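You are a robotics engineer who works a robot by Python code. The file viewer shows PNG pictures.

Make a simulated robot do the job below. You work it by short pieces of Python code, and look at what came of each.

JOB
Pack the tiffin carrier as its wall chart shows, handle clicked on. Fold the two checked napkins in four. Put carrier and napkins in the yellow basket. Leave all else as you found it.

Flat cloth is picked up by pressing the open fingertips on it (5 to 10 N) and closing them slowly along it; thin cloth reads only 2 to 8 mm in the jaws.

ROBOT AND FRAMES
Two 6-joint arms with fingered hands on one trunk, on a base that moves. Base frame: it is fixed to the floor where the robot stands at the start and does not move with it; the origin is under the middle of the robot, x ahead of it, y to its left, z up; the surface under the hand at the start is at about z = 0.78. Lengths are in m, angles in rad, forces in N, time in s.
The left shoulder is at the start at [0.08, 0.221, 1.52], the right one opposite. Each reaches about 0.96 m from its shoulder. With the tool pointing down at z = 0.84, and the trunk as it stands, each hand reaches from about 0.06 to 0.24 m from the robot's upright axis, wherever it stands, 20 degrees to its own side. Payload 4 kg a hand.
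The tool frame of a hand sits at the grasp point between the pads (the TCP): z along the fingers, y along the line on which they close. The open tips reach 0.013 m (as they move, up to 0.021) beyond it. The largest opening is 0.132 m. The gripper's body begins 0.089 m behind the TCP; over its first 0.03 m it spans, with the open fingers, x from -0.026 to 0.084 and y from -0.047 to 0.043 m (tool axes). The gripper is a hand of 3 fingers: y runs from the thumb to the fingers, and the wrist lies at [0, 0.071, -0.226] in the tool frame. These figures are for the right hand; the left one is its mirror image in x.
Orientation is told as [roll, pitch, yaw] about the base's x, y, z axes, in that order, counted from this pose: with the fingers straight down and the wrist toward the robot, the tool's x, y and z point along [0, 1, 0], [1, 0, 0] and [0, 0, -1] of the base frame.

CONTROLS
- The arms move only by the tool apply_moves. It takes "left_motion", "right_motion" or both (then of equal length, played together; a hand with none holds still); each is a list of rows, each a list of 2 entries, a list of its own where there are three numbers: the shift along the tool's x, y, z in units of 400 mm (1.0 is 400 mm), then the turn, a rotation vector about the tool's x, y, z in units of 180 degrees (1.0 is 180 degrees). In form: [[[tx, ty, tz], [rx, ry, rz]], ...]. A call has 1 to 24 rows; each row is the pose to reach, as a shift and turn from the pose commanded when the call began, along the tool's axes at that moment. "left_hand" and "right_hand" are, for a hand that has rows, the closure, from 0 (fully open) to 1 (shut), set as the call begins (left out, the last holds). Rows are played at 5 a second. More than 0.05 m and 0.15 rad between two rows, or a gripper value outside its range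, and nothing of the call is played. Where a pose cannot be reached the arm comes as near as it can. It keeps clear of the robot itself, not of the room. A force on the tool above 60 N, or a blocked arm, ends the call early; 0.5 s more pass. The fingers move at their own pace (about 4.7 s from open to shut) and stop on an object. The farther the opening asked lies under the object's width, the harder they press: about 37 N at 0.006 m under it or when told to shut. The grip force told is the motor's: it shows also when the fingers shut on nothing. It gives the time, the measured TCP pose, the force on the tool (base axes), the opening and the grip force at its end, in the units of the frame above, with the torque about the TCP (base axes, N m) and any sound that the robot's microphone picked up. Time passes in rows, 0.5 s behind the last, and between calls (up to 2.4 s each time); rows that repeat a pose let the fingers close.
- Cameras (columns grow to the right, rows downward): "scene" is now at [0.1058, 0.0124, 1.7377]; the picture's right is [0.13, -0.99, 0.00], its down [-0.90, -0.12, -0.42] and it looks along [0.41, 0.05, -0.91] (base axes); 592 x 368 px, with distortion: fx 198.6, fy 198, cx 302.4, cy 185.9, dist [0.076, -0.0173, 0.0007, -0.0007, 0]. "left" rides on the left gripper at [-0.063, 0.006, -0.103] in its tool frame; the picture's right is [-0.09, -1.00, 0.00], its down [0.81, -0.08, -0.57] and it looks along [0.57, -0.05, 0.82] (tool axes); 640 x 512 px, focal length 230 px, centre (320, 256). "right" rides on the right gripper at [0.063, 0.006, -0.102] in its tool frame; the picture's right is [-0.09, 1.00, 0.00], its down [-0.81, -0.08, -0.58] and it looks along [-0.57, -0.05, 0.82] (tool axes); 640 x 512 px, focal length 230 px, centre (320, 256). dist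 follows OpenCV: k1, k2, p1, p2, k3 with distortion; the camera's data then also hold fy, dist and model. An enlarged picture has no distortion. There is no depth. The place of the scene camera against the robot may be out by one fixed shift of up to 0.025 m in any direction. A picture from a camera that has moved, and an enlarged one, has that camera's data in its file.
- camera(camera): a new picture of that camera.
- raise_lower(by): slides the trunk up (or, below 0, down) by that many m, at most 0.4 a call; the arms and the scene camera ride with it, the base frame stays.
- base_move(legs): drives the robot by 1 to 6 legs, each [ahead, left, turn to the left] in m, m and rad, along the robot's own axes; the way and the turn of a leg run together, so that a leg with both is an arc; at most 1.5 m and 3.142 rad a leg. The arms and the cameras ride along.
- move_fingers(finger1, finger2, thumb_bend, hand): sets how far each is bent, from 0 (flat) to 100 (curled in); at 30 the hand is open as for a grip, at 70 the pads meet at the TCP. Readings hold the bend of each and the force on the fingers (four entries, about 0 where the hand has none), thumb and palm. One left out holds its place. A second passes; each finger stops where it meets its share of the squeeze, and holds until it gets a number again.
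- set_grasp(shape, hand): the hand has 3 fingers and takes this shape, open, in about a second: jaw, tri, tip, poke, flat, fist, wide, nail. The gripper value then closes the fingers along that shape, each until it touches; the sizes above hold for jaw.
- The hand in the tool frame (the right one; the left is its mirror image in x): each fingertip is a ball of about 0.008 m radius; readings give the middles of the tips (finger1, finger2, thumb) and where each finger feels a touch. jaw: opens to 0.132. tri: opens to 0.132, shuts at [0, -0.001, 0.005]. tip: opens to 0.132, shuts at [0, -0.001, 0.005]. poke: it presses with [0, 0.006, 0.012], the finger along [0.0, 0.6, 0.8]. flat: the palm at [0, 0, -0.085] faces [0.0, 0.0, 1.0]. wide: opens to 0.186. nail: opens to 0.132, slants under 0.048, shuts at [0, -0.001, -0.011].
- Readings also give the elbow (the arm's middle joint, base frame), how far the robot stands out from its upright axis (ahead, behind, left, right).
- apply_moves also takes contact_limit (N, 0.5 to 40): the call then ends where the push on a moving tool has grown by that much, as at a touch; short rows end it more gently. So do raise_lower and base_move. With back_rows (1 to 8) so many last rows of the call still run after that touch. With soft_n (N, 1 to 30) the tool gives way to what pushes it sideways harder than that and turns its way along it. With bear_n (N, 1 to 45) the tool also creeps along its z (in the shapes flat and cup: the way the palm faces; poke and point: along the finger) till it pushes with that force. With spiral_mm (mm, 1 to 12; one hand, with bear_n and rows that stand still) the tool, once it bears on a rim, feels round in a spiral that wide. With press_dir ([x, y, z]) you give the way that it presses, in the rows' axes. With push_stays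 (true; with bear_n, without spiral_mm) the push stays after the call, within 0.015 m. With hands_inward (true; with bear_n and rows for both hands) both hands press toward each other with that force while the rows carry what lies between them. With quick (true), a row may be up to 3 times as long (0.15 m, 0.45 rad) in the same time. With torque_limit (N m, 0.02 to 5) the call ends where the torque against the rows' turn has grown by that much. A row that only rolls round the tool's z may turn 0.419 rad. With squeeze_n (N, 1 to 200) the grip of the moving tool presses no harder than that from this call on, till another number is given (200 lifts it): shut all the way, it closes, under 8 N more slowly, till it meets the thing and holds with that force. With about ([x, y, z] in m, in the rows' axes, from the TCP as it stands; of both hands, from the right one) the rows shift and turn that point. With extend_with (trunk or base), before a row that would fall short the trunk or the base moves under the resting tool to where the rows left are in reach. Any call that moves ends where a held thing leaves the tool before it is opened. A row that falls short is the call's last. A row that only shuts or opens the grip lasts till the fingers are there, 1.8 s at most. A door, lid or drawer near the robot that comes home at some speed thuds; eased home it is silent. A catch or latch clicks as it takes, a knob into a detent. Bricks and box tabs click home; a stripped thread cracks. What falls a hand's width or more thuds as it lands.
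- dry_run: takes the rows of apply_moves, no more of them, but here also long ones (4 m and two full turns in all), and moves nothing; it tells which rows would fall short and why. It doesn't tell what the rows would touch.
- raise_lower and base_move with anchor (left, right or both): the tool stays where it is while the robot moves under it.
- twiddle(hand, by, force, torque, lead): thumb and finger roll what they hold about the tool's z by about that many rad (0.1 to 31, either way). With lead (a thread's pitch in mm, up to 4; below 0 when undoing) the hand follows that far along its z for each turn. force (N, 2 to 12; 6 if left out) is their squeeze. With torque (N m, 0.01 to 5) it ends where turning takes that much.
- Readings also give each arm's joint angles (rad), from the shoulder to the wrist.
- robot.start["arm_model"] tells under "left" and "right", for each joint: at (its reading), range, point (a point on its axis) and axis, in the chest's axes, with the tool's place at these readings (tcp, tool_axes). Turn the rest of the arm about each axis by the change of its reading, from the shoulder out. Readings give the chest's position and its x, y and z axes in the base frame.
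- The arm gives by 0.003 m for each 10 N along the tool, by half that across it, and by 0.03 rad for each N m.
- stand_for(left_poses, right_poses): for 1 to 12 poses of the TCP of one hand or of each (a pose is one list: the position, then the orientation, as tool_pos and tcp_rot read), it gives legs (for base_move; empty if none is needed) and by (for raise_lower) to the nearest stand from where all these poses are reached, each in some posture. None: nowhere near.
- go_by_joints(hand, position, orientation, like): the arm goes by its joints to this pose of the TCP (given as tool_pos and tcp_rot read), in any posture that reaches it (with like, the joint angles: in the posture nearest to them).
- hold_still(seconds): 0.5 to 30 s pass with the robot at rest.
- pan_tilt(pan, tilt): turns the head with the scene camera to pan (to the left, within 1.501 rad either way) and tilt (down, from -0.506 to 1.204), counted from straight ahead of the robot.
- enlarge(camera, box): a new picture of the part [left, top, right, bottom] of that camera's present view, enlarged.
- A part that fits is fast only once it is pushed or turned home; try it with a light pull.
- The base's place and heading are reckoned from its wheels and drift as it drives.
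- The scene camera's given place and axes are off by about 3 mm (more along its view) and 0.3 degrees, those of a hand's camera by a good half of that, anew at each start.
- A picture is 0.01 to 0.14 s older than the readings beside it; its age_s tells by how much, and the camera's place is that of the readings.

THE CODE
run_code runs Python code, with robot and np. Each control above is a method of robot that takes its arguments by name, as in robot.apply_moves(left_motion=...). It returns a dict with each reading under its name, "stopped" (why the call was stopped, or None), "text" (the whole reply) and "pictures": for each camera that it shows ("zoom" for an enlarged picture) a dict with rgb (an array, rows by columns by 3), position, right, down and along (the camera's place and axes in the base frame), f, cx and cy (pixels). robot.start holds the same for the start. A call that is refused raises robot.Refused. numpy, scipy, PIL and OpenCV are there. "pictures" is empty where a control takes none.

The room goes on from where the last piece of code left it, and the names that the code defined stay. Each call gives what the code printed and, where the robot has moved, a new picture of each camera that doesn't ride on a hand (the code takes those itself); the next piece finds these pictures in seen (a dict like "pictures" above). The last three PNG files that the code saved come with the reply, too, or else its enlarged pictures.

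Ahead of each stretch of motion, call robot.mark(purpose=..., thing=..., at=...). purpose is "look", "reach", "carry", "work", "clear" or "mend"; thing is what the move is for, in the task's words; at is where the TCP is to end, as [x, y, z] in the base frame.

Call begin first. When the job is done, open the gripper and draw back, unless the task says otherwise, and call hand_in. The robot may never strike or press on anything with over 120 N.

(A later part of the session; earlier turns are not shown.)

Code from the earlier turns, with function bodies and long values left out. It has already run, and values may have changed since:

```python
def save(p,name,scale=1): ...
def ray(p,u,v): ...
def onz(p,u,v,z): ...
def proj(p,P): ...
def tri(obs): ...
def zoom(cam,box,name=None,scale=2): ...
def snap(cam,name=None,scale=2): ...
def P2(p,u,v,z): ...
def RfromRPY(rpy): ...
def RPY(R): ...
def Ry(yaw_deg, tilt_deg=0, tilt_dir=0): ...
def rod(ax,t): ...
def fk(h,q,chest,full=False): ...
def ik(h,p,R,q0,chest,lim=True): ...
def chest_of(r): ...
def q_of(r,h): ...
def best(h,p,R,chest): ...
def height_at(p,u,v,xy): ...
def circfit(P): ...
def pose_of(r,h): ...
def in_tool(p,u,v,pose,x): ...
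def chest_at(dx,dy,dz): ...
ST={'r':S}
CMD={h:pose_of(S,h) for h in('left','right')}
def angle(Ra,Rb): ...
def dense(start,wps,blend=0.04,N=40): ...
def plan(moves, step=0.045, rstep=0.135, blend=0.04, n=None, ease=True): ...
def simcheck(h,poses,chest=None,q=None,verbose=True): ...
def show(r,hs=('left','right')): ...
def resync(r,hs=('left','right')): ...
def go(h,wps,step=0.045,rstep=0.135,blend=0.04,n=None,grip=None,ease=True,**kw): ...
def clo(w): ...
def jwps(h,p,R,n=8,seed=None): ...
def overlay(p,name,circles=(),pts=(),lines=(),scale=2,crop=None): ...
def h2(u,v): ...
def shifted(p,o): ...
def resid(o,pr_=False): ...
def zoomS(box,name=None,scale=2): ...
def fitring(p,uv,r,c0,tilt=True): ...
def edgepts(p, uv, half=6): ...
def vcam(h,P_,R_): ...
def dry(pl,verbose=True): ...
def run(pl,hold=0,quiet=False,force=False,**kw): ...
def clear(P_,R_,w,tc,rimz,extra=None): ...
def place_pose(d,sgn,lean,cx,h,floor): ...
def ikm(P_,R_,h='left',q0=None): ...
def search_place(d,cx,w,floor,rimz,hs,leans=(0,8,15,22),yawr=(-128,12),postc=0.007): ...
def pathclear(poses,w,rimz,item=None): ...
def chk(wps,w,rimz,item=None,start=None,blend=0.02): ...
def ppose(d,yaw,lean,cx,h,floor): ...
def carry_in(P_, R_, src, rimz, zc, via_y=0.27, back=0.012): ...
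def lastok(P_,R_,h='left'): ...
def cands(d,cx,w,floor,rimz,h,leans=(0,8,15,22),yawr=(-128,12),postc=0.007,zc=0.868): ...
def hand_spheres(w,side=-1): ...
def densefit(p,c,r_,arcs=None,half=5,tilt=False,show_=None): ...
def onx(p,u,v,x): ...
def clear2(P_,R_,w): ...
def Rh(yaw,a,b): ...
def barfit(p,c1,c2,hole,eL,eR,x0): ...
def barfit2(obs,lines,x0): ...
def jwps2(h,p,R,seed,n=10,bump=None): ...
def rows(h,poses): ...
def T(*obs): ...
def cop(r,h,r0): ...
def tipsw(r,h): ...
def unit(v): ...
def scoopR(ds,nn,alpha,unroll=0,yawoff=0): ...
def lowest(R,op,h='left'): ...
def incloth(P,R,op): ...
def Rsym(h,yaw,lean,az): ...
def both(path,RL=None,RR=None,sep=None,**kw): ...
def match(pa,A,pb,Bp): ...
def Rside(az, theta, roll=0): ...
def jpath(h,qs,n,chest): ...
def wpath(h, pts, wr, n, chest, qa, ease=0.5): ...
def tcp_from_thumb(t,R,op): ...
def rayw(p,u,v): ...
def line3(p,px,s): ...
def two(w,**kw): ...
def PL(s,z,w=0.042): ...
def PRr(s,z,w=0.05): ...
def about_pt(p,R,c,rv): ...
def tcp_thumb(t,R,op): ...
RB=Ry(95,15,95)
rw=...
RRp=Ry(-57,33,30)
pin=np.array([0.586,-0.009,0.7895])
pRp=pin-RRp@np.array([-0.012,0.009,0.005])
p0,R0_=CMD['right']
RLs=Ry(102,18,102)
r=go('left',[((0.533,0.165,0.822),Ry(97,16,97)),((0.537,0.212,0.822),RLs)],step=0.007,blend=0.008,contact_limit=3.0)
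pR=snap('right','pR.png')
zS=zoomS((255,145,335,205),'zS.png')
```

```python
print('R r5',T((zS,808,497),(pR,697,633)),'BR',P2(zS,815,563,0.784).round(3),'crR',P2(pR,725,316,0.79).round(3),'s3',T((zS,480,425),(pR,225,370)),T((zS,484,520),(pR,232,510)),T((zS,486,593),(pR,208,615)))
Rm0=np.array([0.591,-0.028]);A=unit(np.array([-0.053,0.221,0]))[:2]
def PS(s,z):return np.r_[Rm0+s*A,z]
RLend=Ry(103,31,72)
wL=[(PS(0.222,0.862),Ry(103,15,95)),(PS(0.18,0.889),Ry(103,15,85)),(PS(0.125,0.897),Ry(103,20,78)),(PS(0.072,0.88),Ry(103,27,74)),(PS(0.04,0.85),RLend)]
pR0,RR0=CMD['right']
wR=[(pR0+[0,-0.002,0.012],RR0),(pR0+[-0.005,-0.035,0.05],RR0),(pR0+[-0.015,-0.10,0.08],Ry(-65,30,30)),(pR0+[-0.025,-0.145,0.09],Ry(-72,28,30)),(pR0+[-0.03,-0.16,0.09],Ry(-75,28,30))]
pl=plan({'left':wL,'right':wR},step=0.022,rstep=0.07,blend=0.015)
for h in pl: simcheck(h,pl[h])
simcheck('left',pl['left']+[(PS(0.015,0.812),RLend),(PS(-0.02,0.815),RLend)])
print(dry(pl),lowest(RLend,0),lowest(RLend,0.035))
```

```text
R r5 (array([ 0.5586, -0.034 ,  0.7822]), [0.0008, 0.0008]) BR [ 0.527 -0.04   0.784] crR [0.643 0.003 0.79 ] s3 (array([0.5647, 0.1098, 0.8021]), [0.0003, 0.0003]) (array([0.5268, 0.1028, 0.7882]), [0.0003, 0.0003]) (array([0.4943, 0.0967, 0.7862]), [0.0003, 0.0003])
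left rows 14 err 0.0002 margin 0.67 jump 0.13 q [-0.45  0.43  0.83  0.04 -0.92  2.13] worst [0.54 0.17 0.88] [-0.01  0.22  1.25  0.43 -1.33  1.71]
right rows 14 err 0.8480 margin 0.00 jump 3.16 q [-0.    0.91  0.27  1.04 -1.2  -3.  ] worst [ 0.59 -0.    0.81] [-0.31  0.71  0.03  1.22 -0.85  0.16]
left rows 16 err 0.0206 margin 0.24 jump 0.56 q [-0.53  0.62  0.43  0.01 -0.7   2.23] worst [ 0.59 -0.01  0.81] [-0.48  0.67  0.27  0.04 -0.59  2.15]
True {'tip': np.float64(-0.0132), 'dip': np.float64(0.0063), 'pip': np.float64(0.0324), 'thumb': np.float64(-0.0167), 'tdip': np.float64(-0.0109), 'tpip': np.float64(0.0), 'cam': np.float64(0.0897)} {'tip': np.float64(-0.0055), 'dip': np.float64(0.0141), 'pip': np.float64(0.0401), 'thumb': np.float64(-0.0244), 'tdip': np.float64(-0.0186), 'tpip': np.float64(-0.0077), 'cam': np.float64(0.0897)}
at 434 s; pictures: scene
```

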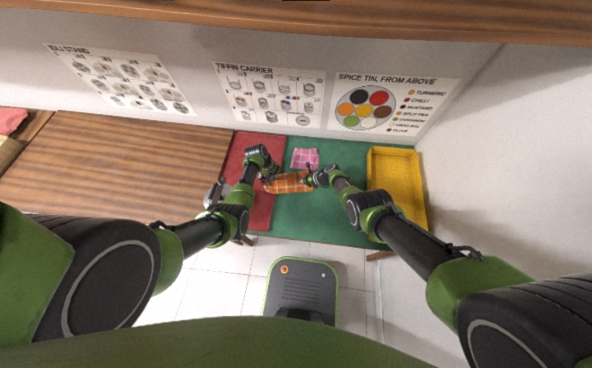

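```python
wL=[(PS(0.222,0.862),Ry(103,15,95)),(PS(0.18,0.888),Ry(103,15,85)),(PS(0.125,0.897),Ry(103,20,78)),(PS(0.07,0.882),Ry(103,27,74)),(PS(0.03,0.852),RLend)]
pl=plan({'left':wL,'right':wR},step=0.022,rstep=0.07,blend=0.015)
robot.mark(purpose='work',thing='second fold of the orange napkin',at=list(map(float,wL[-1][0])))
r=run(pl,hold=1)
pL=snap('left','pL.png'); pR=snap('right','pR.png'); zS=zoomS((265,150,345,210),'zS.png')
```

```text
left pos [ 0.5834 -0.0006  0.8519] rot [-16.8 -26.2 106.4] F [-0.1, 2.1, 0.4] T [-0.34, 0.01, -0.1] open 0.0 grip 19.8 ff [0.0, 0.0, 0.0, 0.1, 0.0, 0.0] err [-0.0006 -0.0018 -0.0001] 0.010
right pos [ 0.5591 -0.1581  0.8896] rot [ 26.8   6.9 -73.2] F [1.1, -1.0, 0.0] T [0.05, 0.23, 0.16] open 0.0049 grip 0.0 ff [0.1, 0.0, 0.0, 0.0, 0.0, 0.1] err [-0.0009  0.0002  0.0011] 0.007
t 438.1 stopped None ["left joints allow a turn about the tool's z of: [0.698, -0.524]", "right joints allow a turn about the tool's z of: [1.571, -4.189]"] chest z 1.5398
at 438 s; pictures: scene, pL.png, pR.png, zS.png
```

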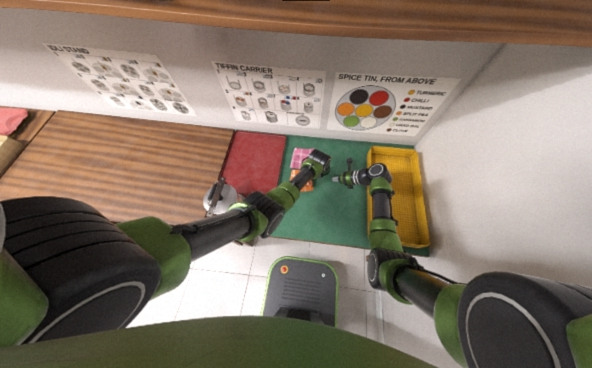

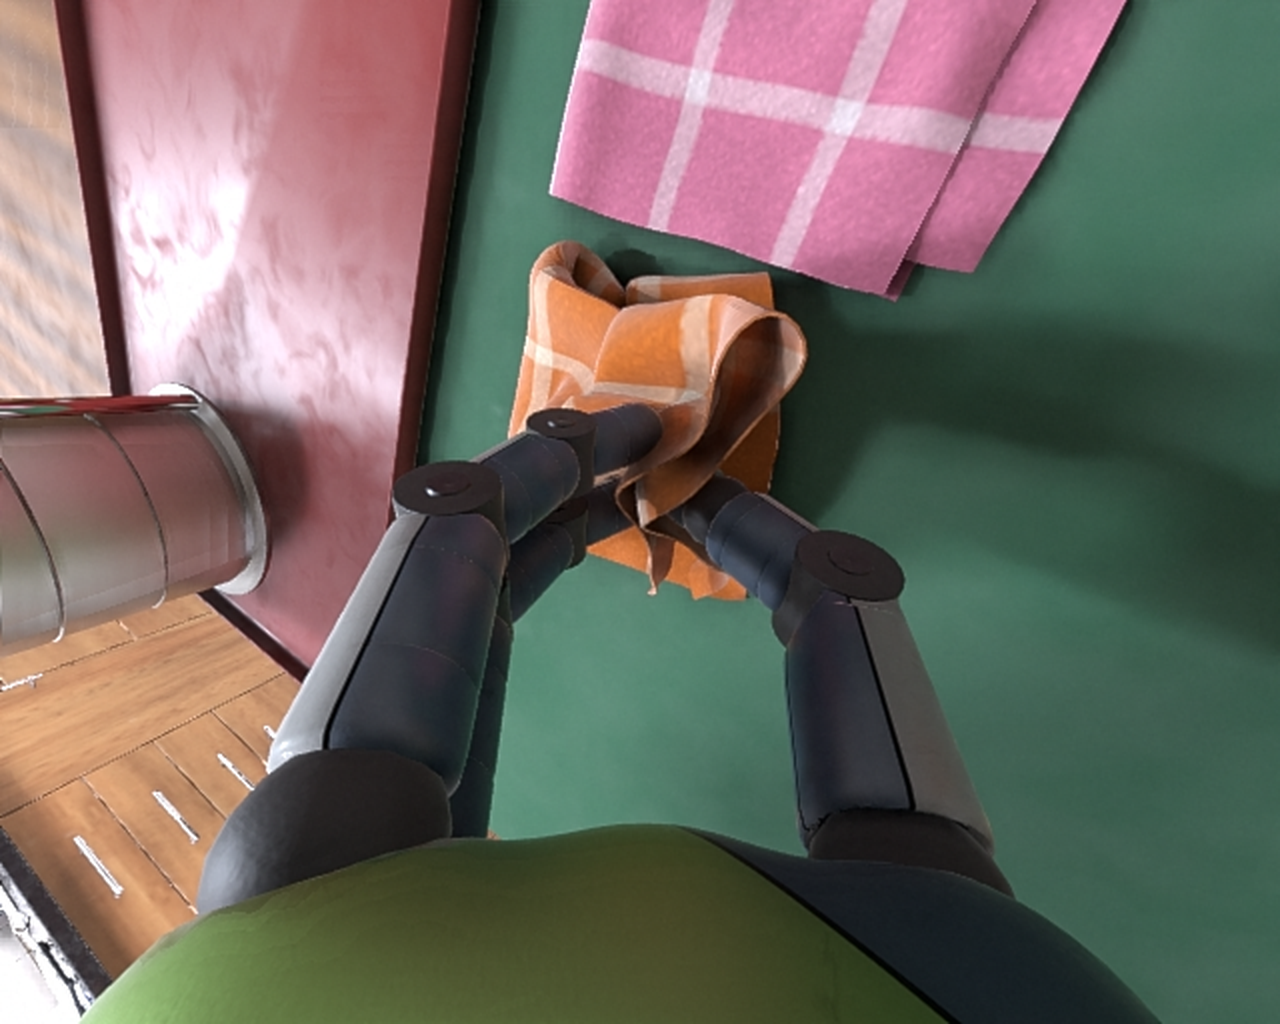

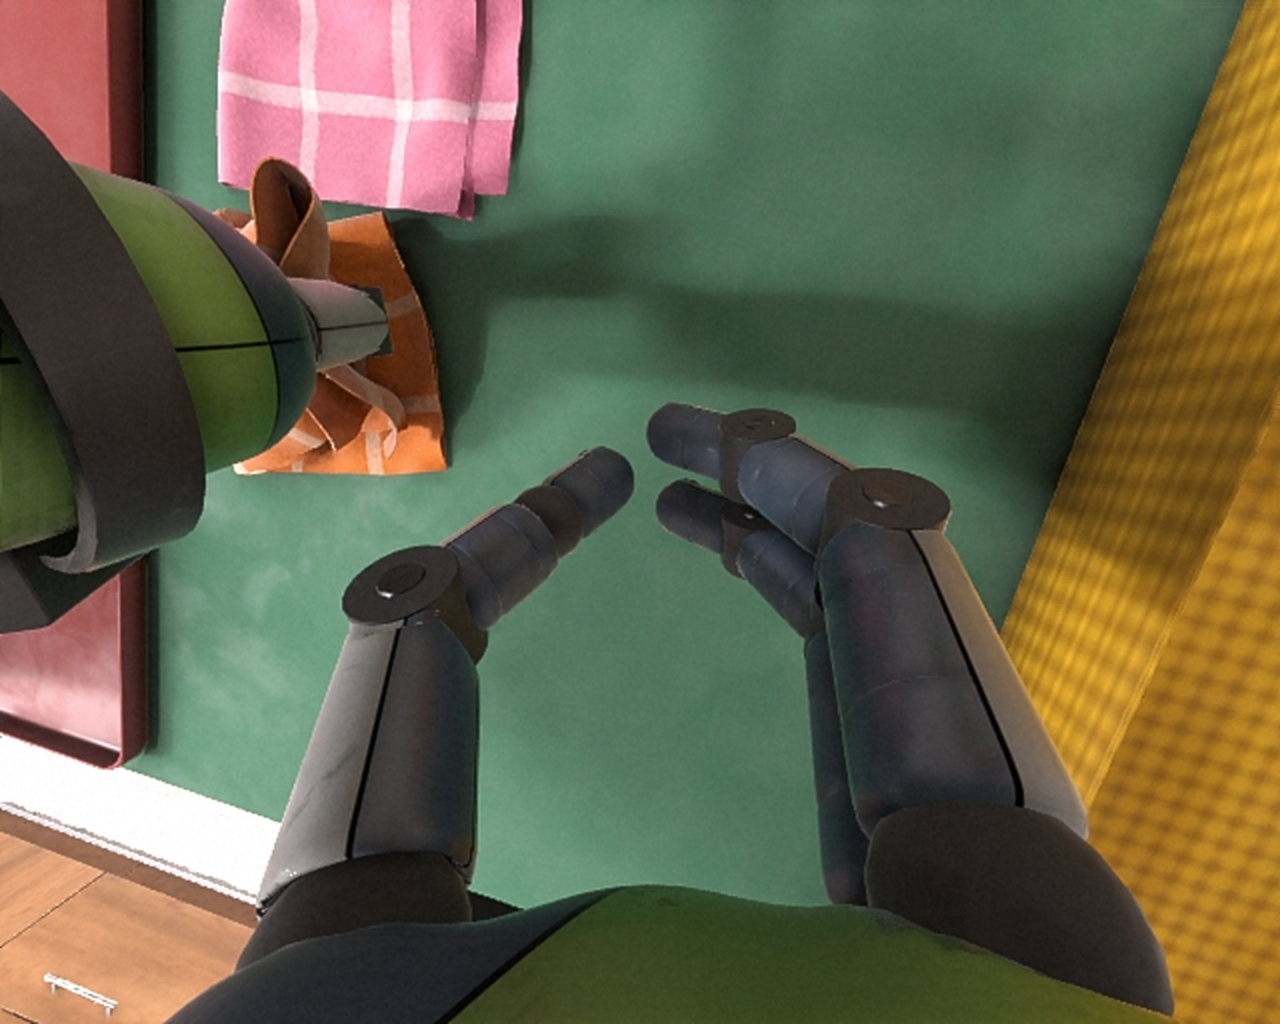

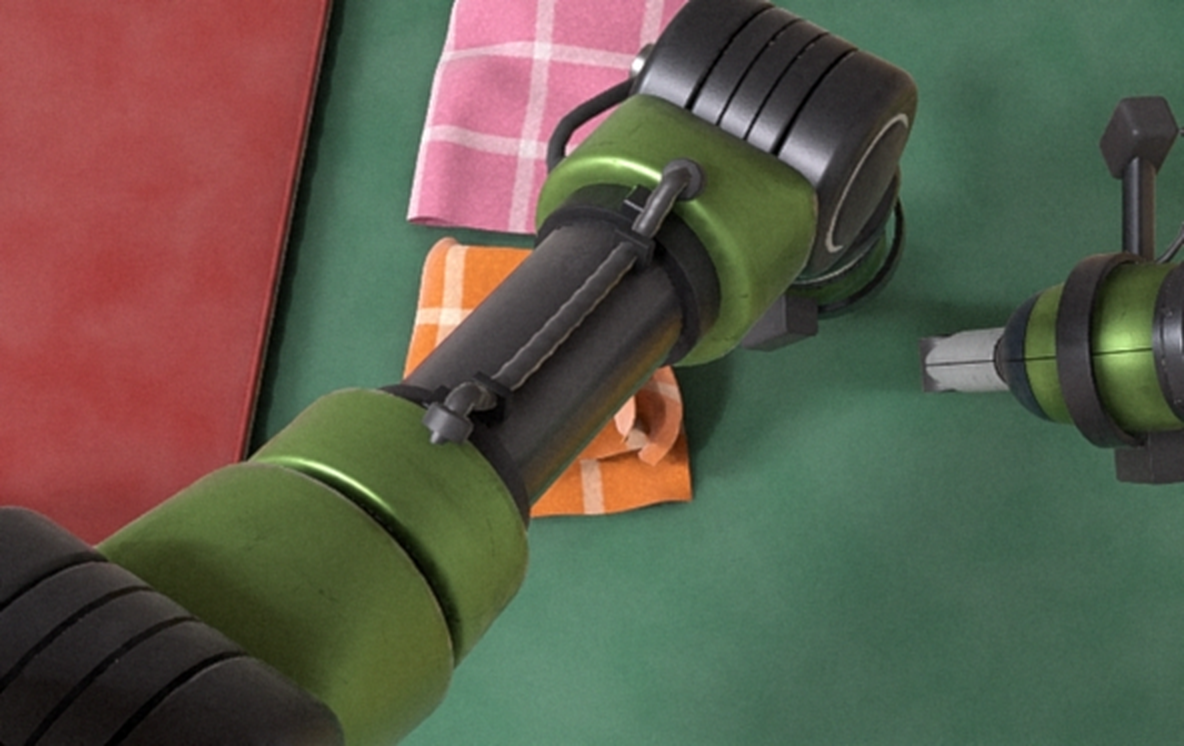

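```python
print('open corner',T((pL,653,595),(zS,638,450)),T((pL,653,595),(pR,338,447)))
print('crease corner',T((pL,785,315),(pR,272,162)))
print('bottom corners',P2(pR,446,470,0.783).round(3),P2(pR,383,212,0.79).round(3),'spine',P2(zS,440,240,0.80).round(3),P2(zS,405,370,0.795).round(3),P2(pR,235,470,0.79).round(3))
zR=zoom('right',(100,70,240,250),'zR.png');zL=zoom('left',(240,100,420,320),'zL.png')
```

```text
open corner (array([ 0.5331, -0.0125,  0.8181]), [0.003, 0.003]) (array([ 0.5358, -0.0102,  0.8224]), [0.0003, 0.0003])
crease corner (array([ 0.6299, -0.0197,  0.8689]), [0.0006, 0.0006])
bottom corners [ 0.529 -0.04   0.783] [0.646 0.005 0.79 ] spine [0.63  0.083 0.8  ] [0.568 0.089 0.795] [0.502 0.082 0.79 ]
at 438 s; pictures: zR.png, zL.png
```

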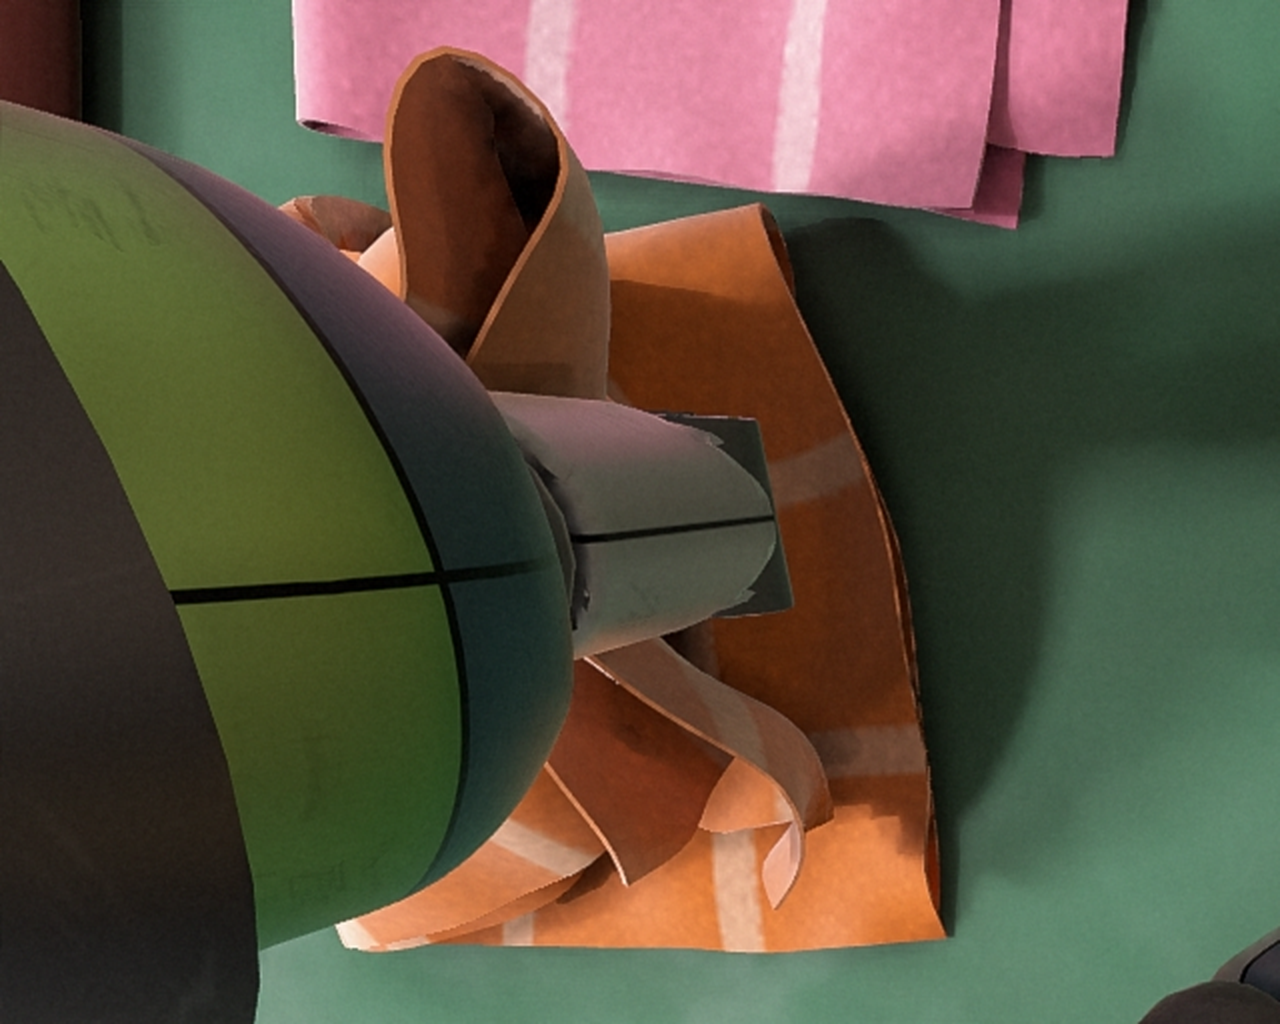

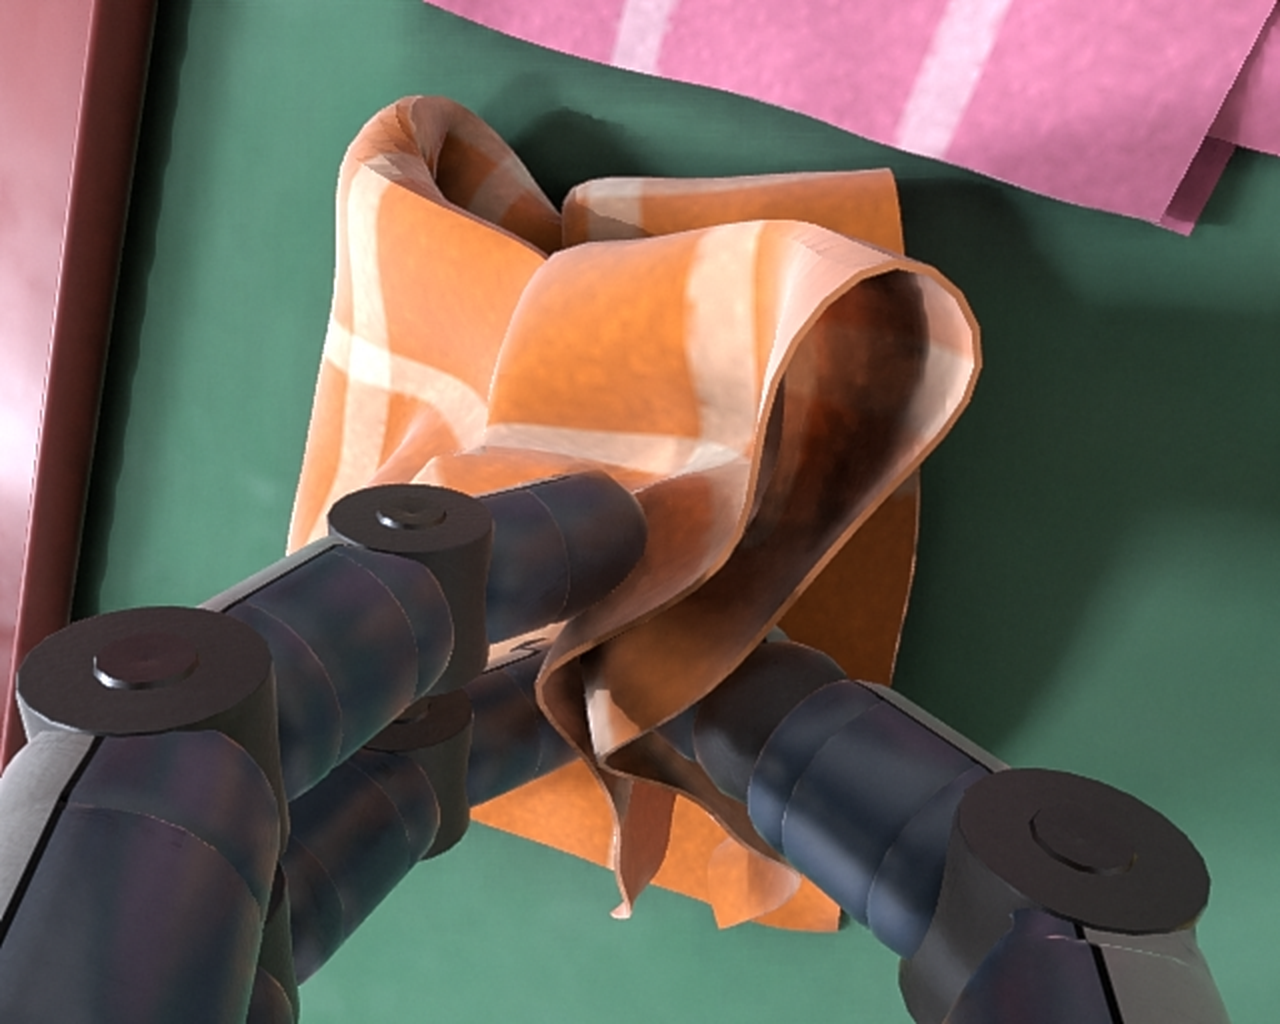

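```python
robot.mark(purpose='work',thing='second fold of the orange napkin',at=[0.581,-0.012,0.812])
r=robot.raise_lower(by=-0.11,anchor='both');ST['r']=r;show(r,['left','right']);resync(r,['left','right'])
RLend=Ry(116,30,98)
pl=plan({'left':[((0.58,-0.01,0.835),Ry(113,30,92)),((0.58,-0.013,0.813),RLend)]},step=0.009,rstep=0.06,blend=0.01)
simcheck('left',pl['left']+[(np.array([0.59,-0.055,0.818]),RLend)]);print(lowest(RLend,0),lowest(RLend,0.03))
r=run(pl,hold=1)
pL=snap('left','pL.png'); pR=snap('right','pR.png'); zR=zoom('right',(100,70,260,260),'zR.png')
```

```text
left pos [0.5827 0.0003 0.8525] rot [-16.8 -26.2 106.4] F [-0.4, 2.3, 0.5] T [-0.36, -0.01, -0.11] open 0.0 grip 19.9 ff [0.0, 0.1, 0.0, 0.0, 0.2, 0.0] err [-0.0013 -0.0009  0.0005] 0.010
right pos [ 0.5588 -0.1579  0.8904] rot [ 26.8   6.9 -73.1] F [1.1, -1.3, -0.1] T [0.12, 0.18, 0.18] open 0.0049 grip 0.0 ff [0.1, 0.0, 0.1, 0.0, 0.1, 0.0] err [-0.0012  0.0004  0.0019] 0.008
t 440.2 stopped None [] chest z 1.4321
left rows 9 err 0.0002 margin 0.51 jump 0.19 q [-0.52  0.63  0.74 -0.   -1.12  2.49] worst [ 0.59 -0.06  0.82] [-0.52  0.63  0.74 -0.   -1.12  2.49]
{'tip': np.float64(-0.0116), 'dip': np.float64(0.0091), 'pip': np.float64(0.0359), 'thumb': np.float64(-0.017), 'tdip': np.float64(-0.0111), 'tpip': np.float64(-0.0007), 'cam': np.float64(0.0805)} {'tip': np.float64(-0.0045), 'dip': np.float64(0.0163), 'pip': np.float64(0.043), 'thumb': np.float64(-0.0241), 'tdip': np.float64(-0.0183), 'tpip': np.float64(-0.0078), 'cam': np.float64(0.0805)}
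left pos [ 0.5801 -0.0132  0.8128] rot [-10.5 -28.8 118.9] F [0.0, 2.1, 1.1] T [-0.39, 0.03, -0.03] open 0.0 grip 19.8 ff [0.1, 0.0, 0.0, 0.1, 0.0, 0.0] err [ 0.0001 -0.0002 -0.0002] 0.010
t 442.3 stopped None ["left joints allow a turn about the tool's z of: [0.873, -0.349]"] chest z 1.4322
at 442 s; pictures: scene, pL.png, pR.png, zR.png
```

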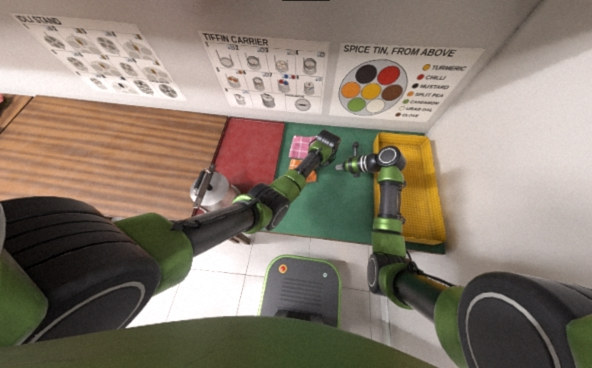

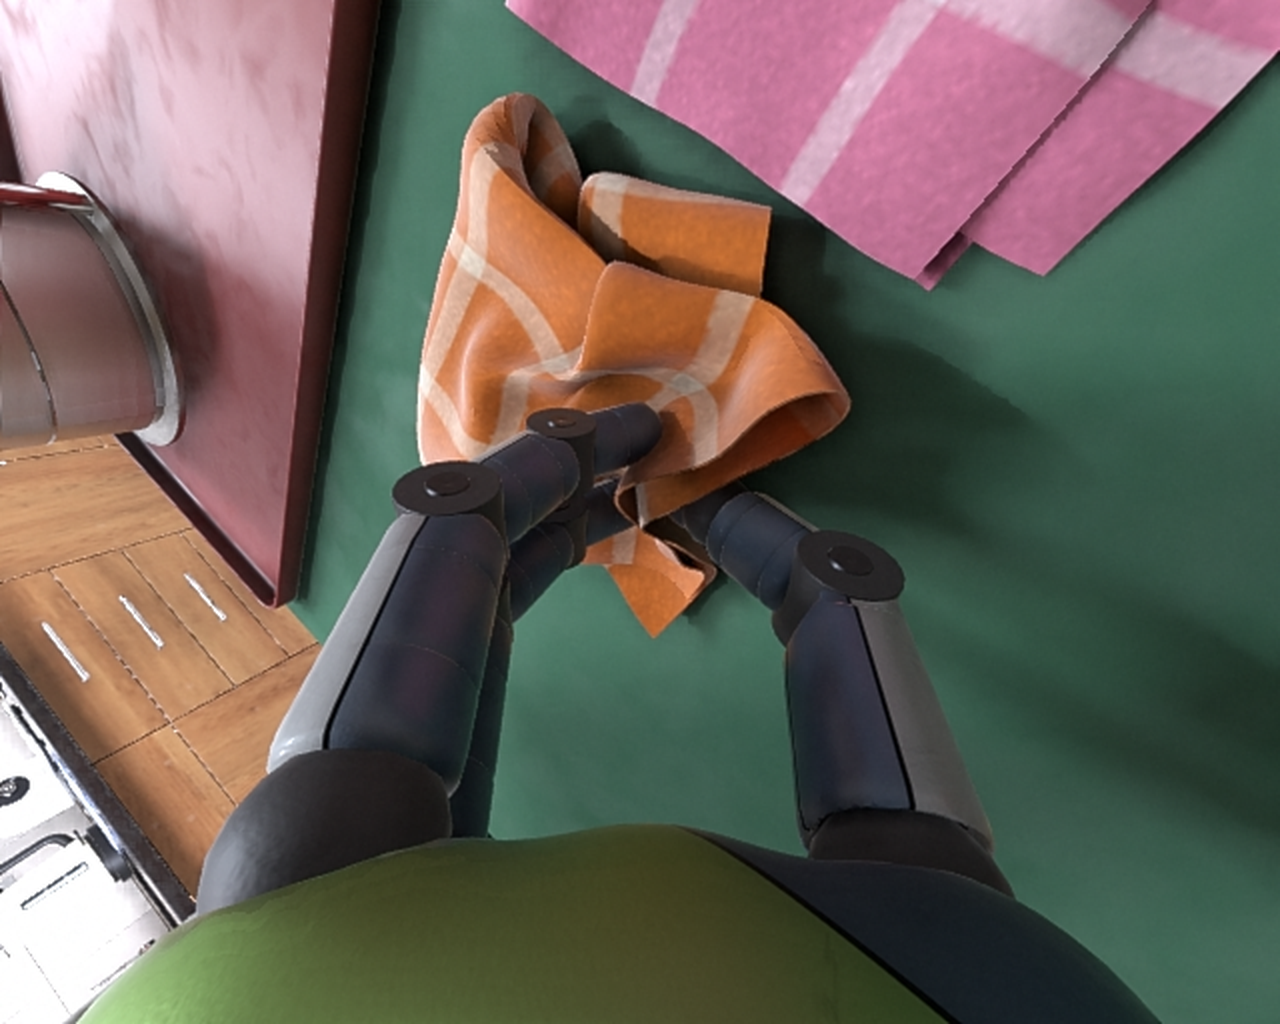

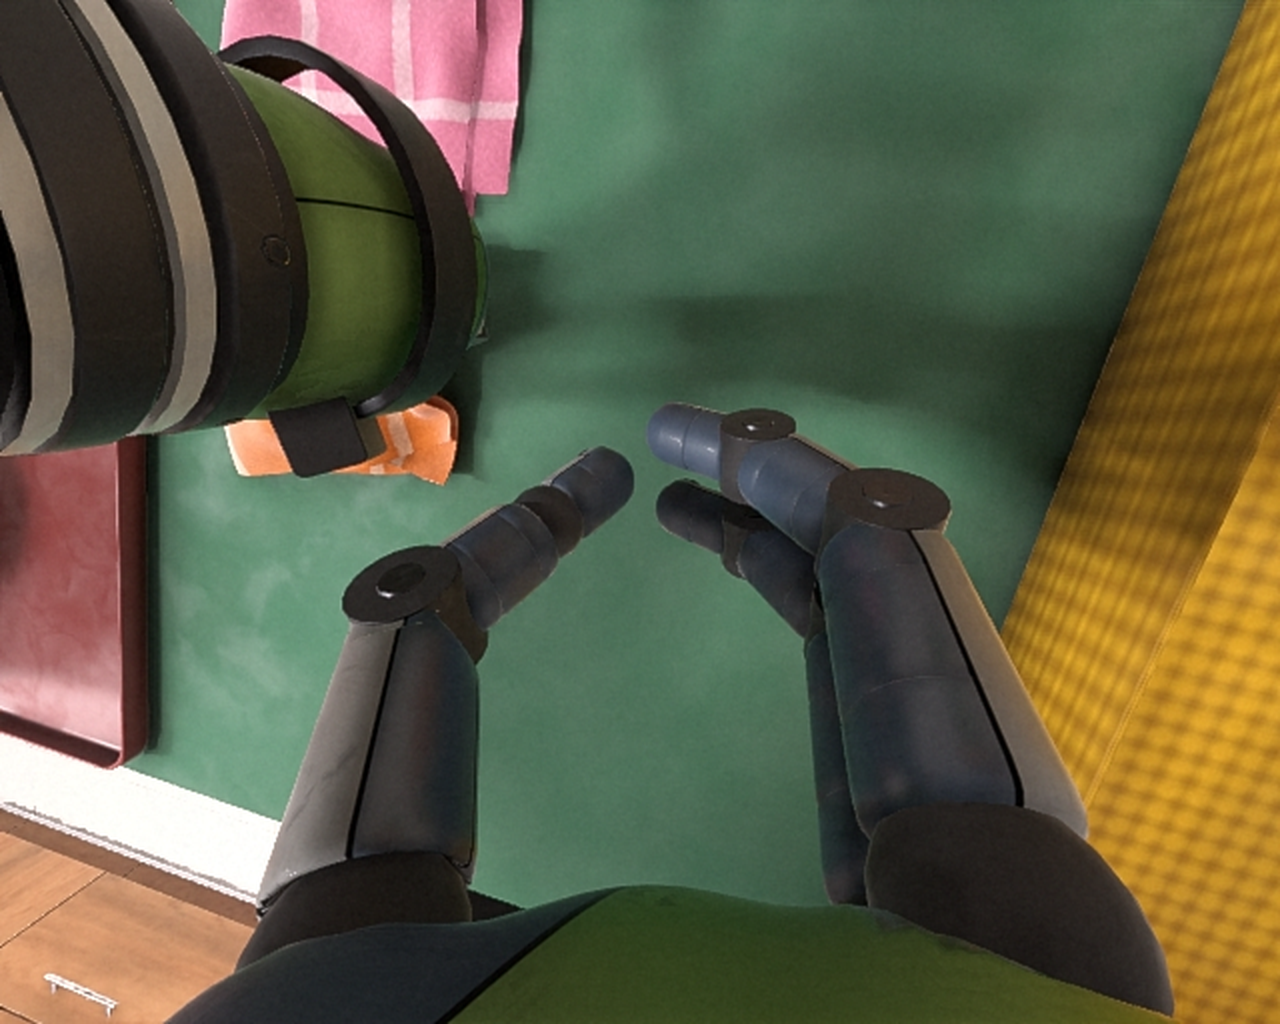

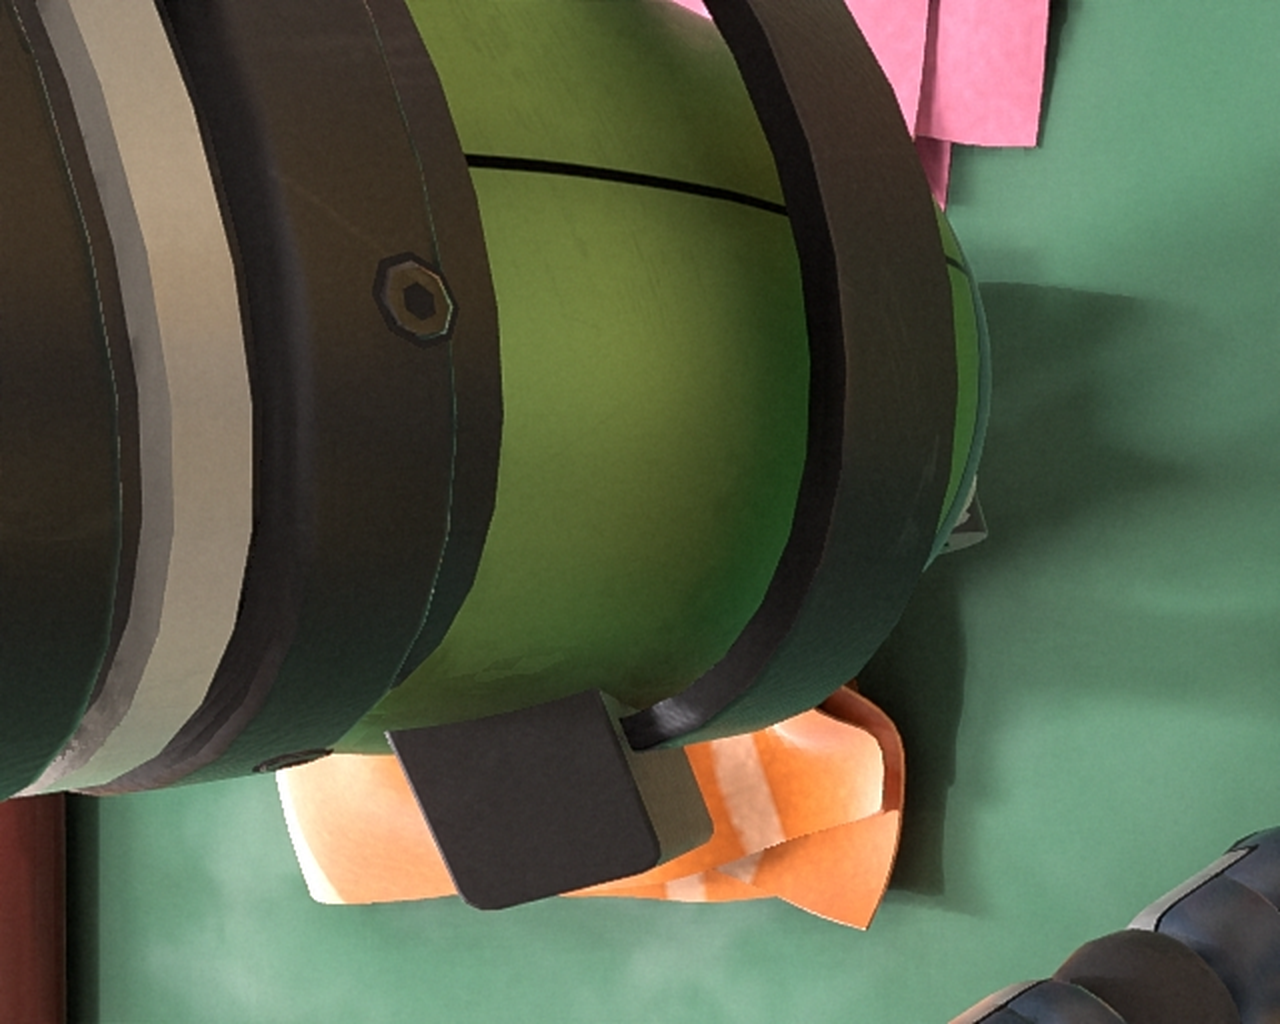

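```python
p0=CMD['left'][0];pr,Rr=CMD['right']
dl=[(0,0,0.001),(0,0,0.003),(0.001,-0.002,0.005),(0.002,-0.006,0.006),(0.004,-0.012,0.006),(0.006,-0.02,0.006),(0.008,-0.029,0.007),(0.009,-0.036,0.013),(0.009,-0.04,0.027),(0.007,-0.04,0.045)]
dr=[(0,-0.012,0.002),(0,-0.028,0.006),(0,-0.045,0.012),(0,-0.06,0.018),(0,-0.072,0.022),(0,-0.08,0.025),(0,-0.085,0.027),(0,-0.088,0.028),(0,-0.089,0.028),(0,-0.089,0.028)]
robot.mark(purpose='clear',thing='let go of the folded orange napkin',at=list(map(float,p0+dl[-1])))
r=run({'left':[(p0+d,RLend) for d in dl],'right':[(pr+d,Rr) for d in dr]},left_hand=float(clo(0.032)))
pL=snap('left','pL.png'); zS=zoomS((265,130,355,200),'zS.png')
```

```text
left pos [ 0.5876 -0.0537  0.8567] rot [-10.6 -28.7 118.8] F [0.1, 1.8, 0.4] T [-0.28, 0.05, -0.05] open 0.032 grip 0.0 ff [0.0, 0.0, 0.1, 0.1, 0.0, 0.0] err [ 0.0006 -0.0007 -0.0013] 0.009
right pos [ 0.559  -0.2479  0.9169] rot [ 26.9   7.  -73.1] F [0.7, -0.9, -0.3] T [0.08, 0.13, 0.12] open 0.0049 grip 0.0 ff [0.0, 0.0, 0.0, 0.0, 0.0, 0.0] err [ 0.0002 -0.001  -0.0015] 0.003
t 444.9 stopped None ["left joints allow a turn about the tool's z of: [0.873, -0.349]", "right joints allow a turn about the tool's z of: [1.745, -0.349]"] chest z 1.4322
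at 445 s; pictures: scene, pL.png, zS.png
```

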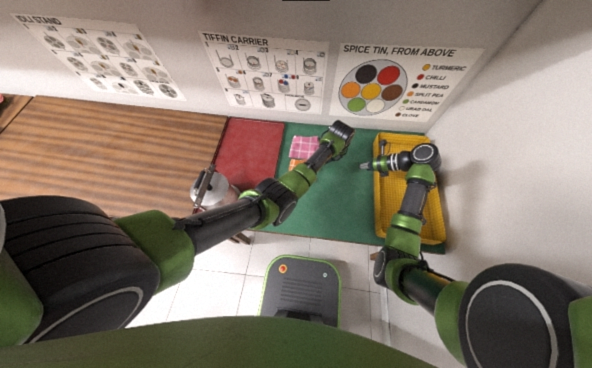

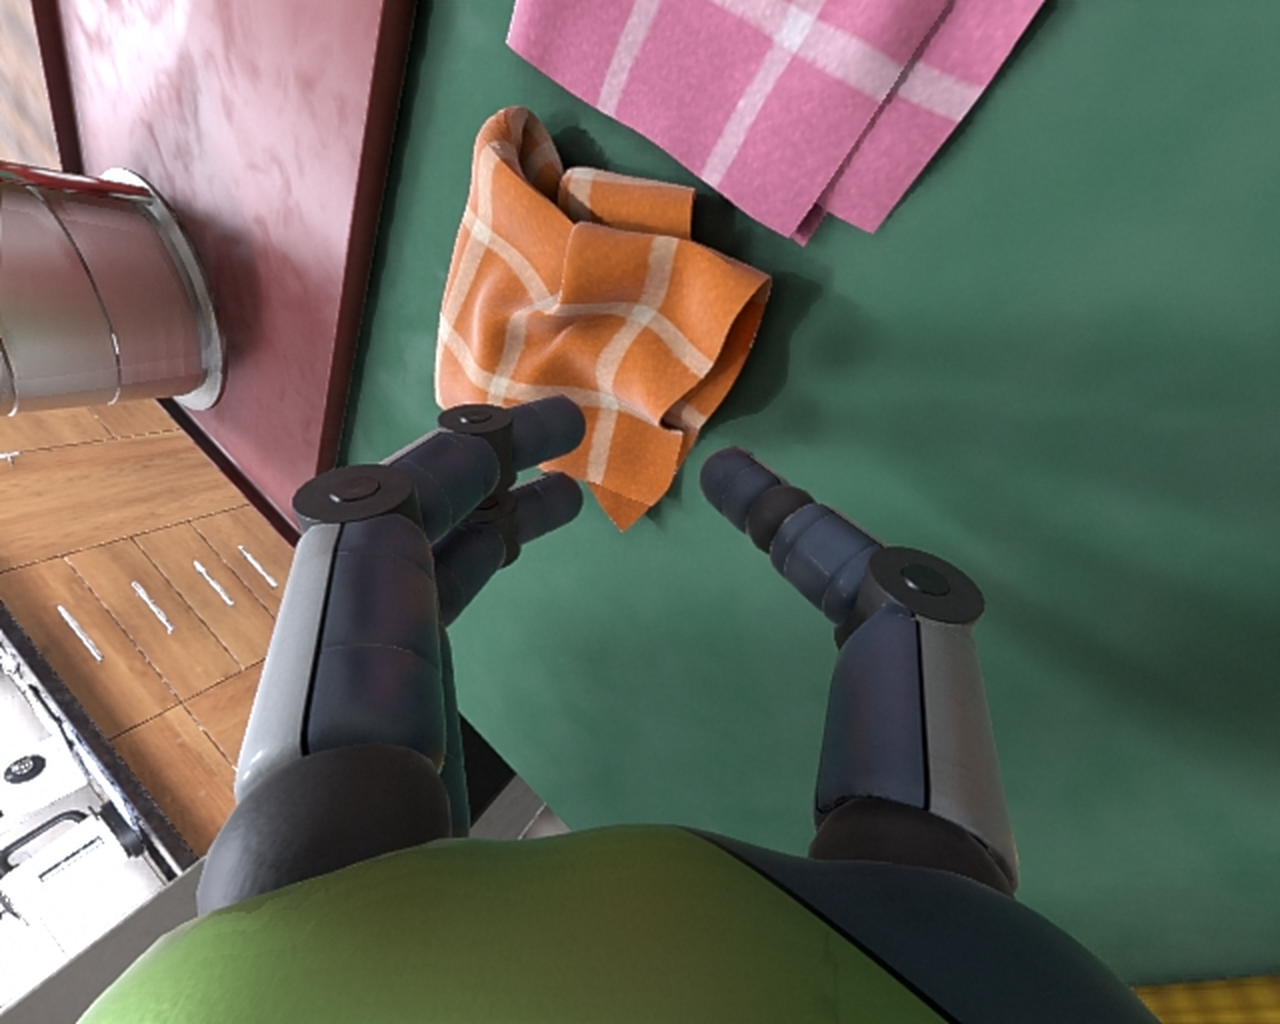

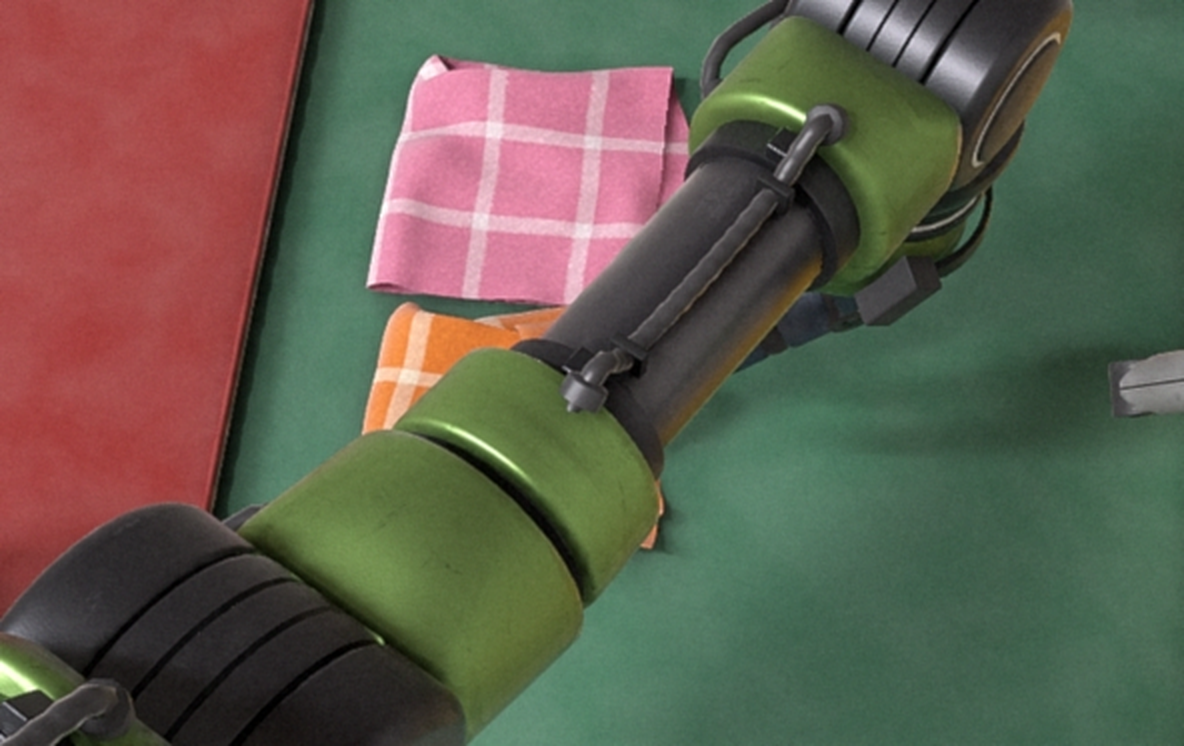

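```python
snap('scene','s.png')
snap('left','l.png')
snap('right','r.png')
```

```text
at 445 s; pictures: s.png, l.png, r.png
```

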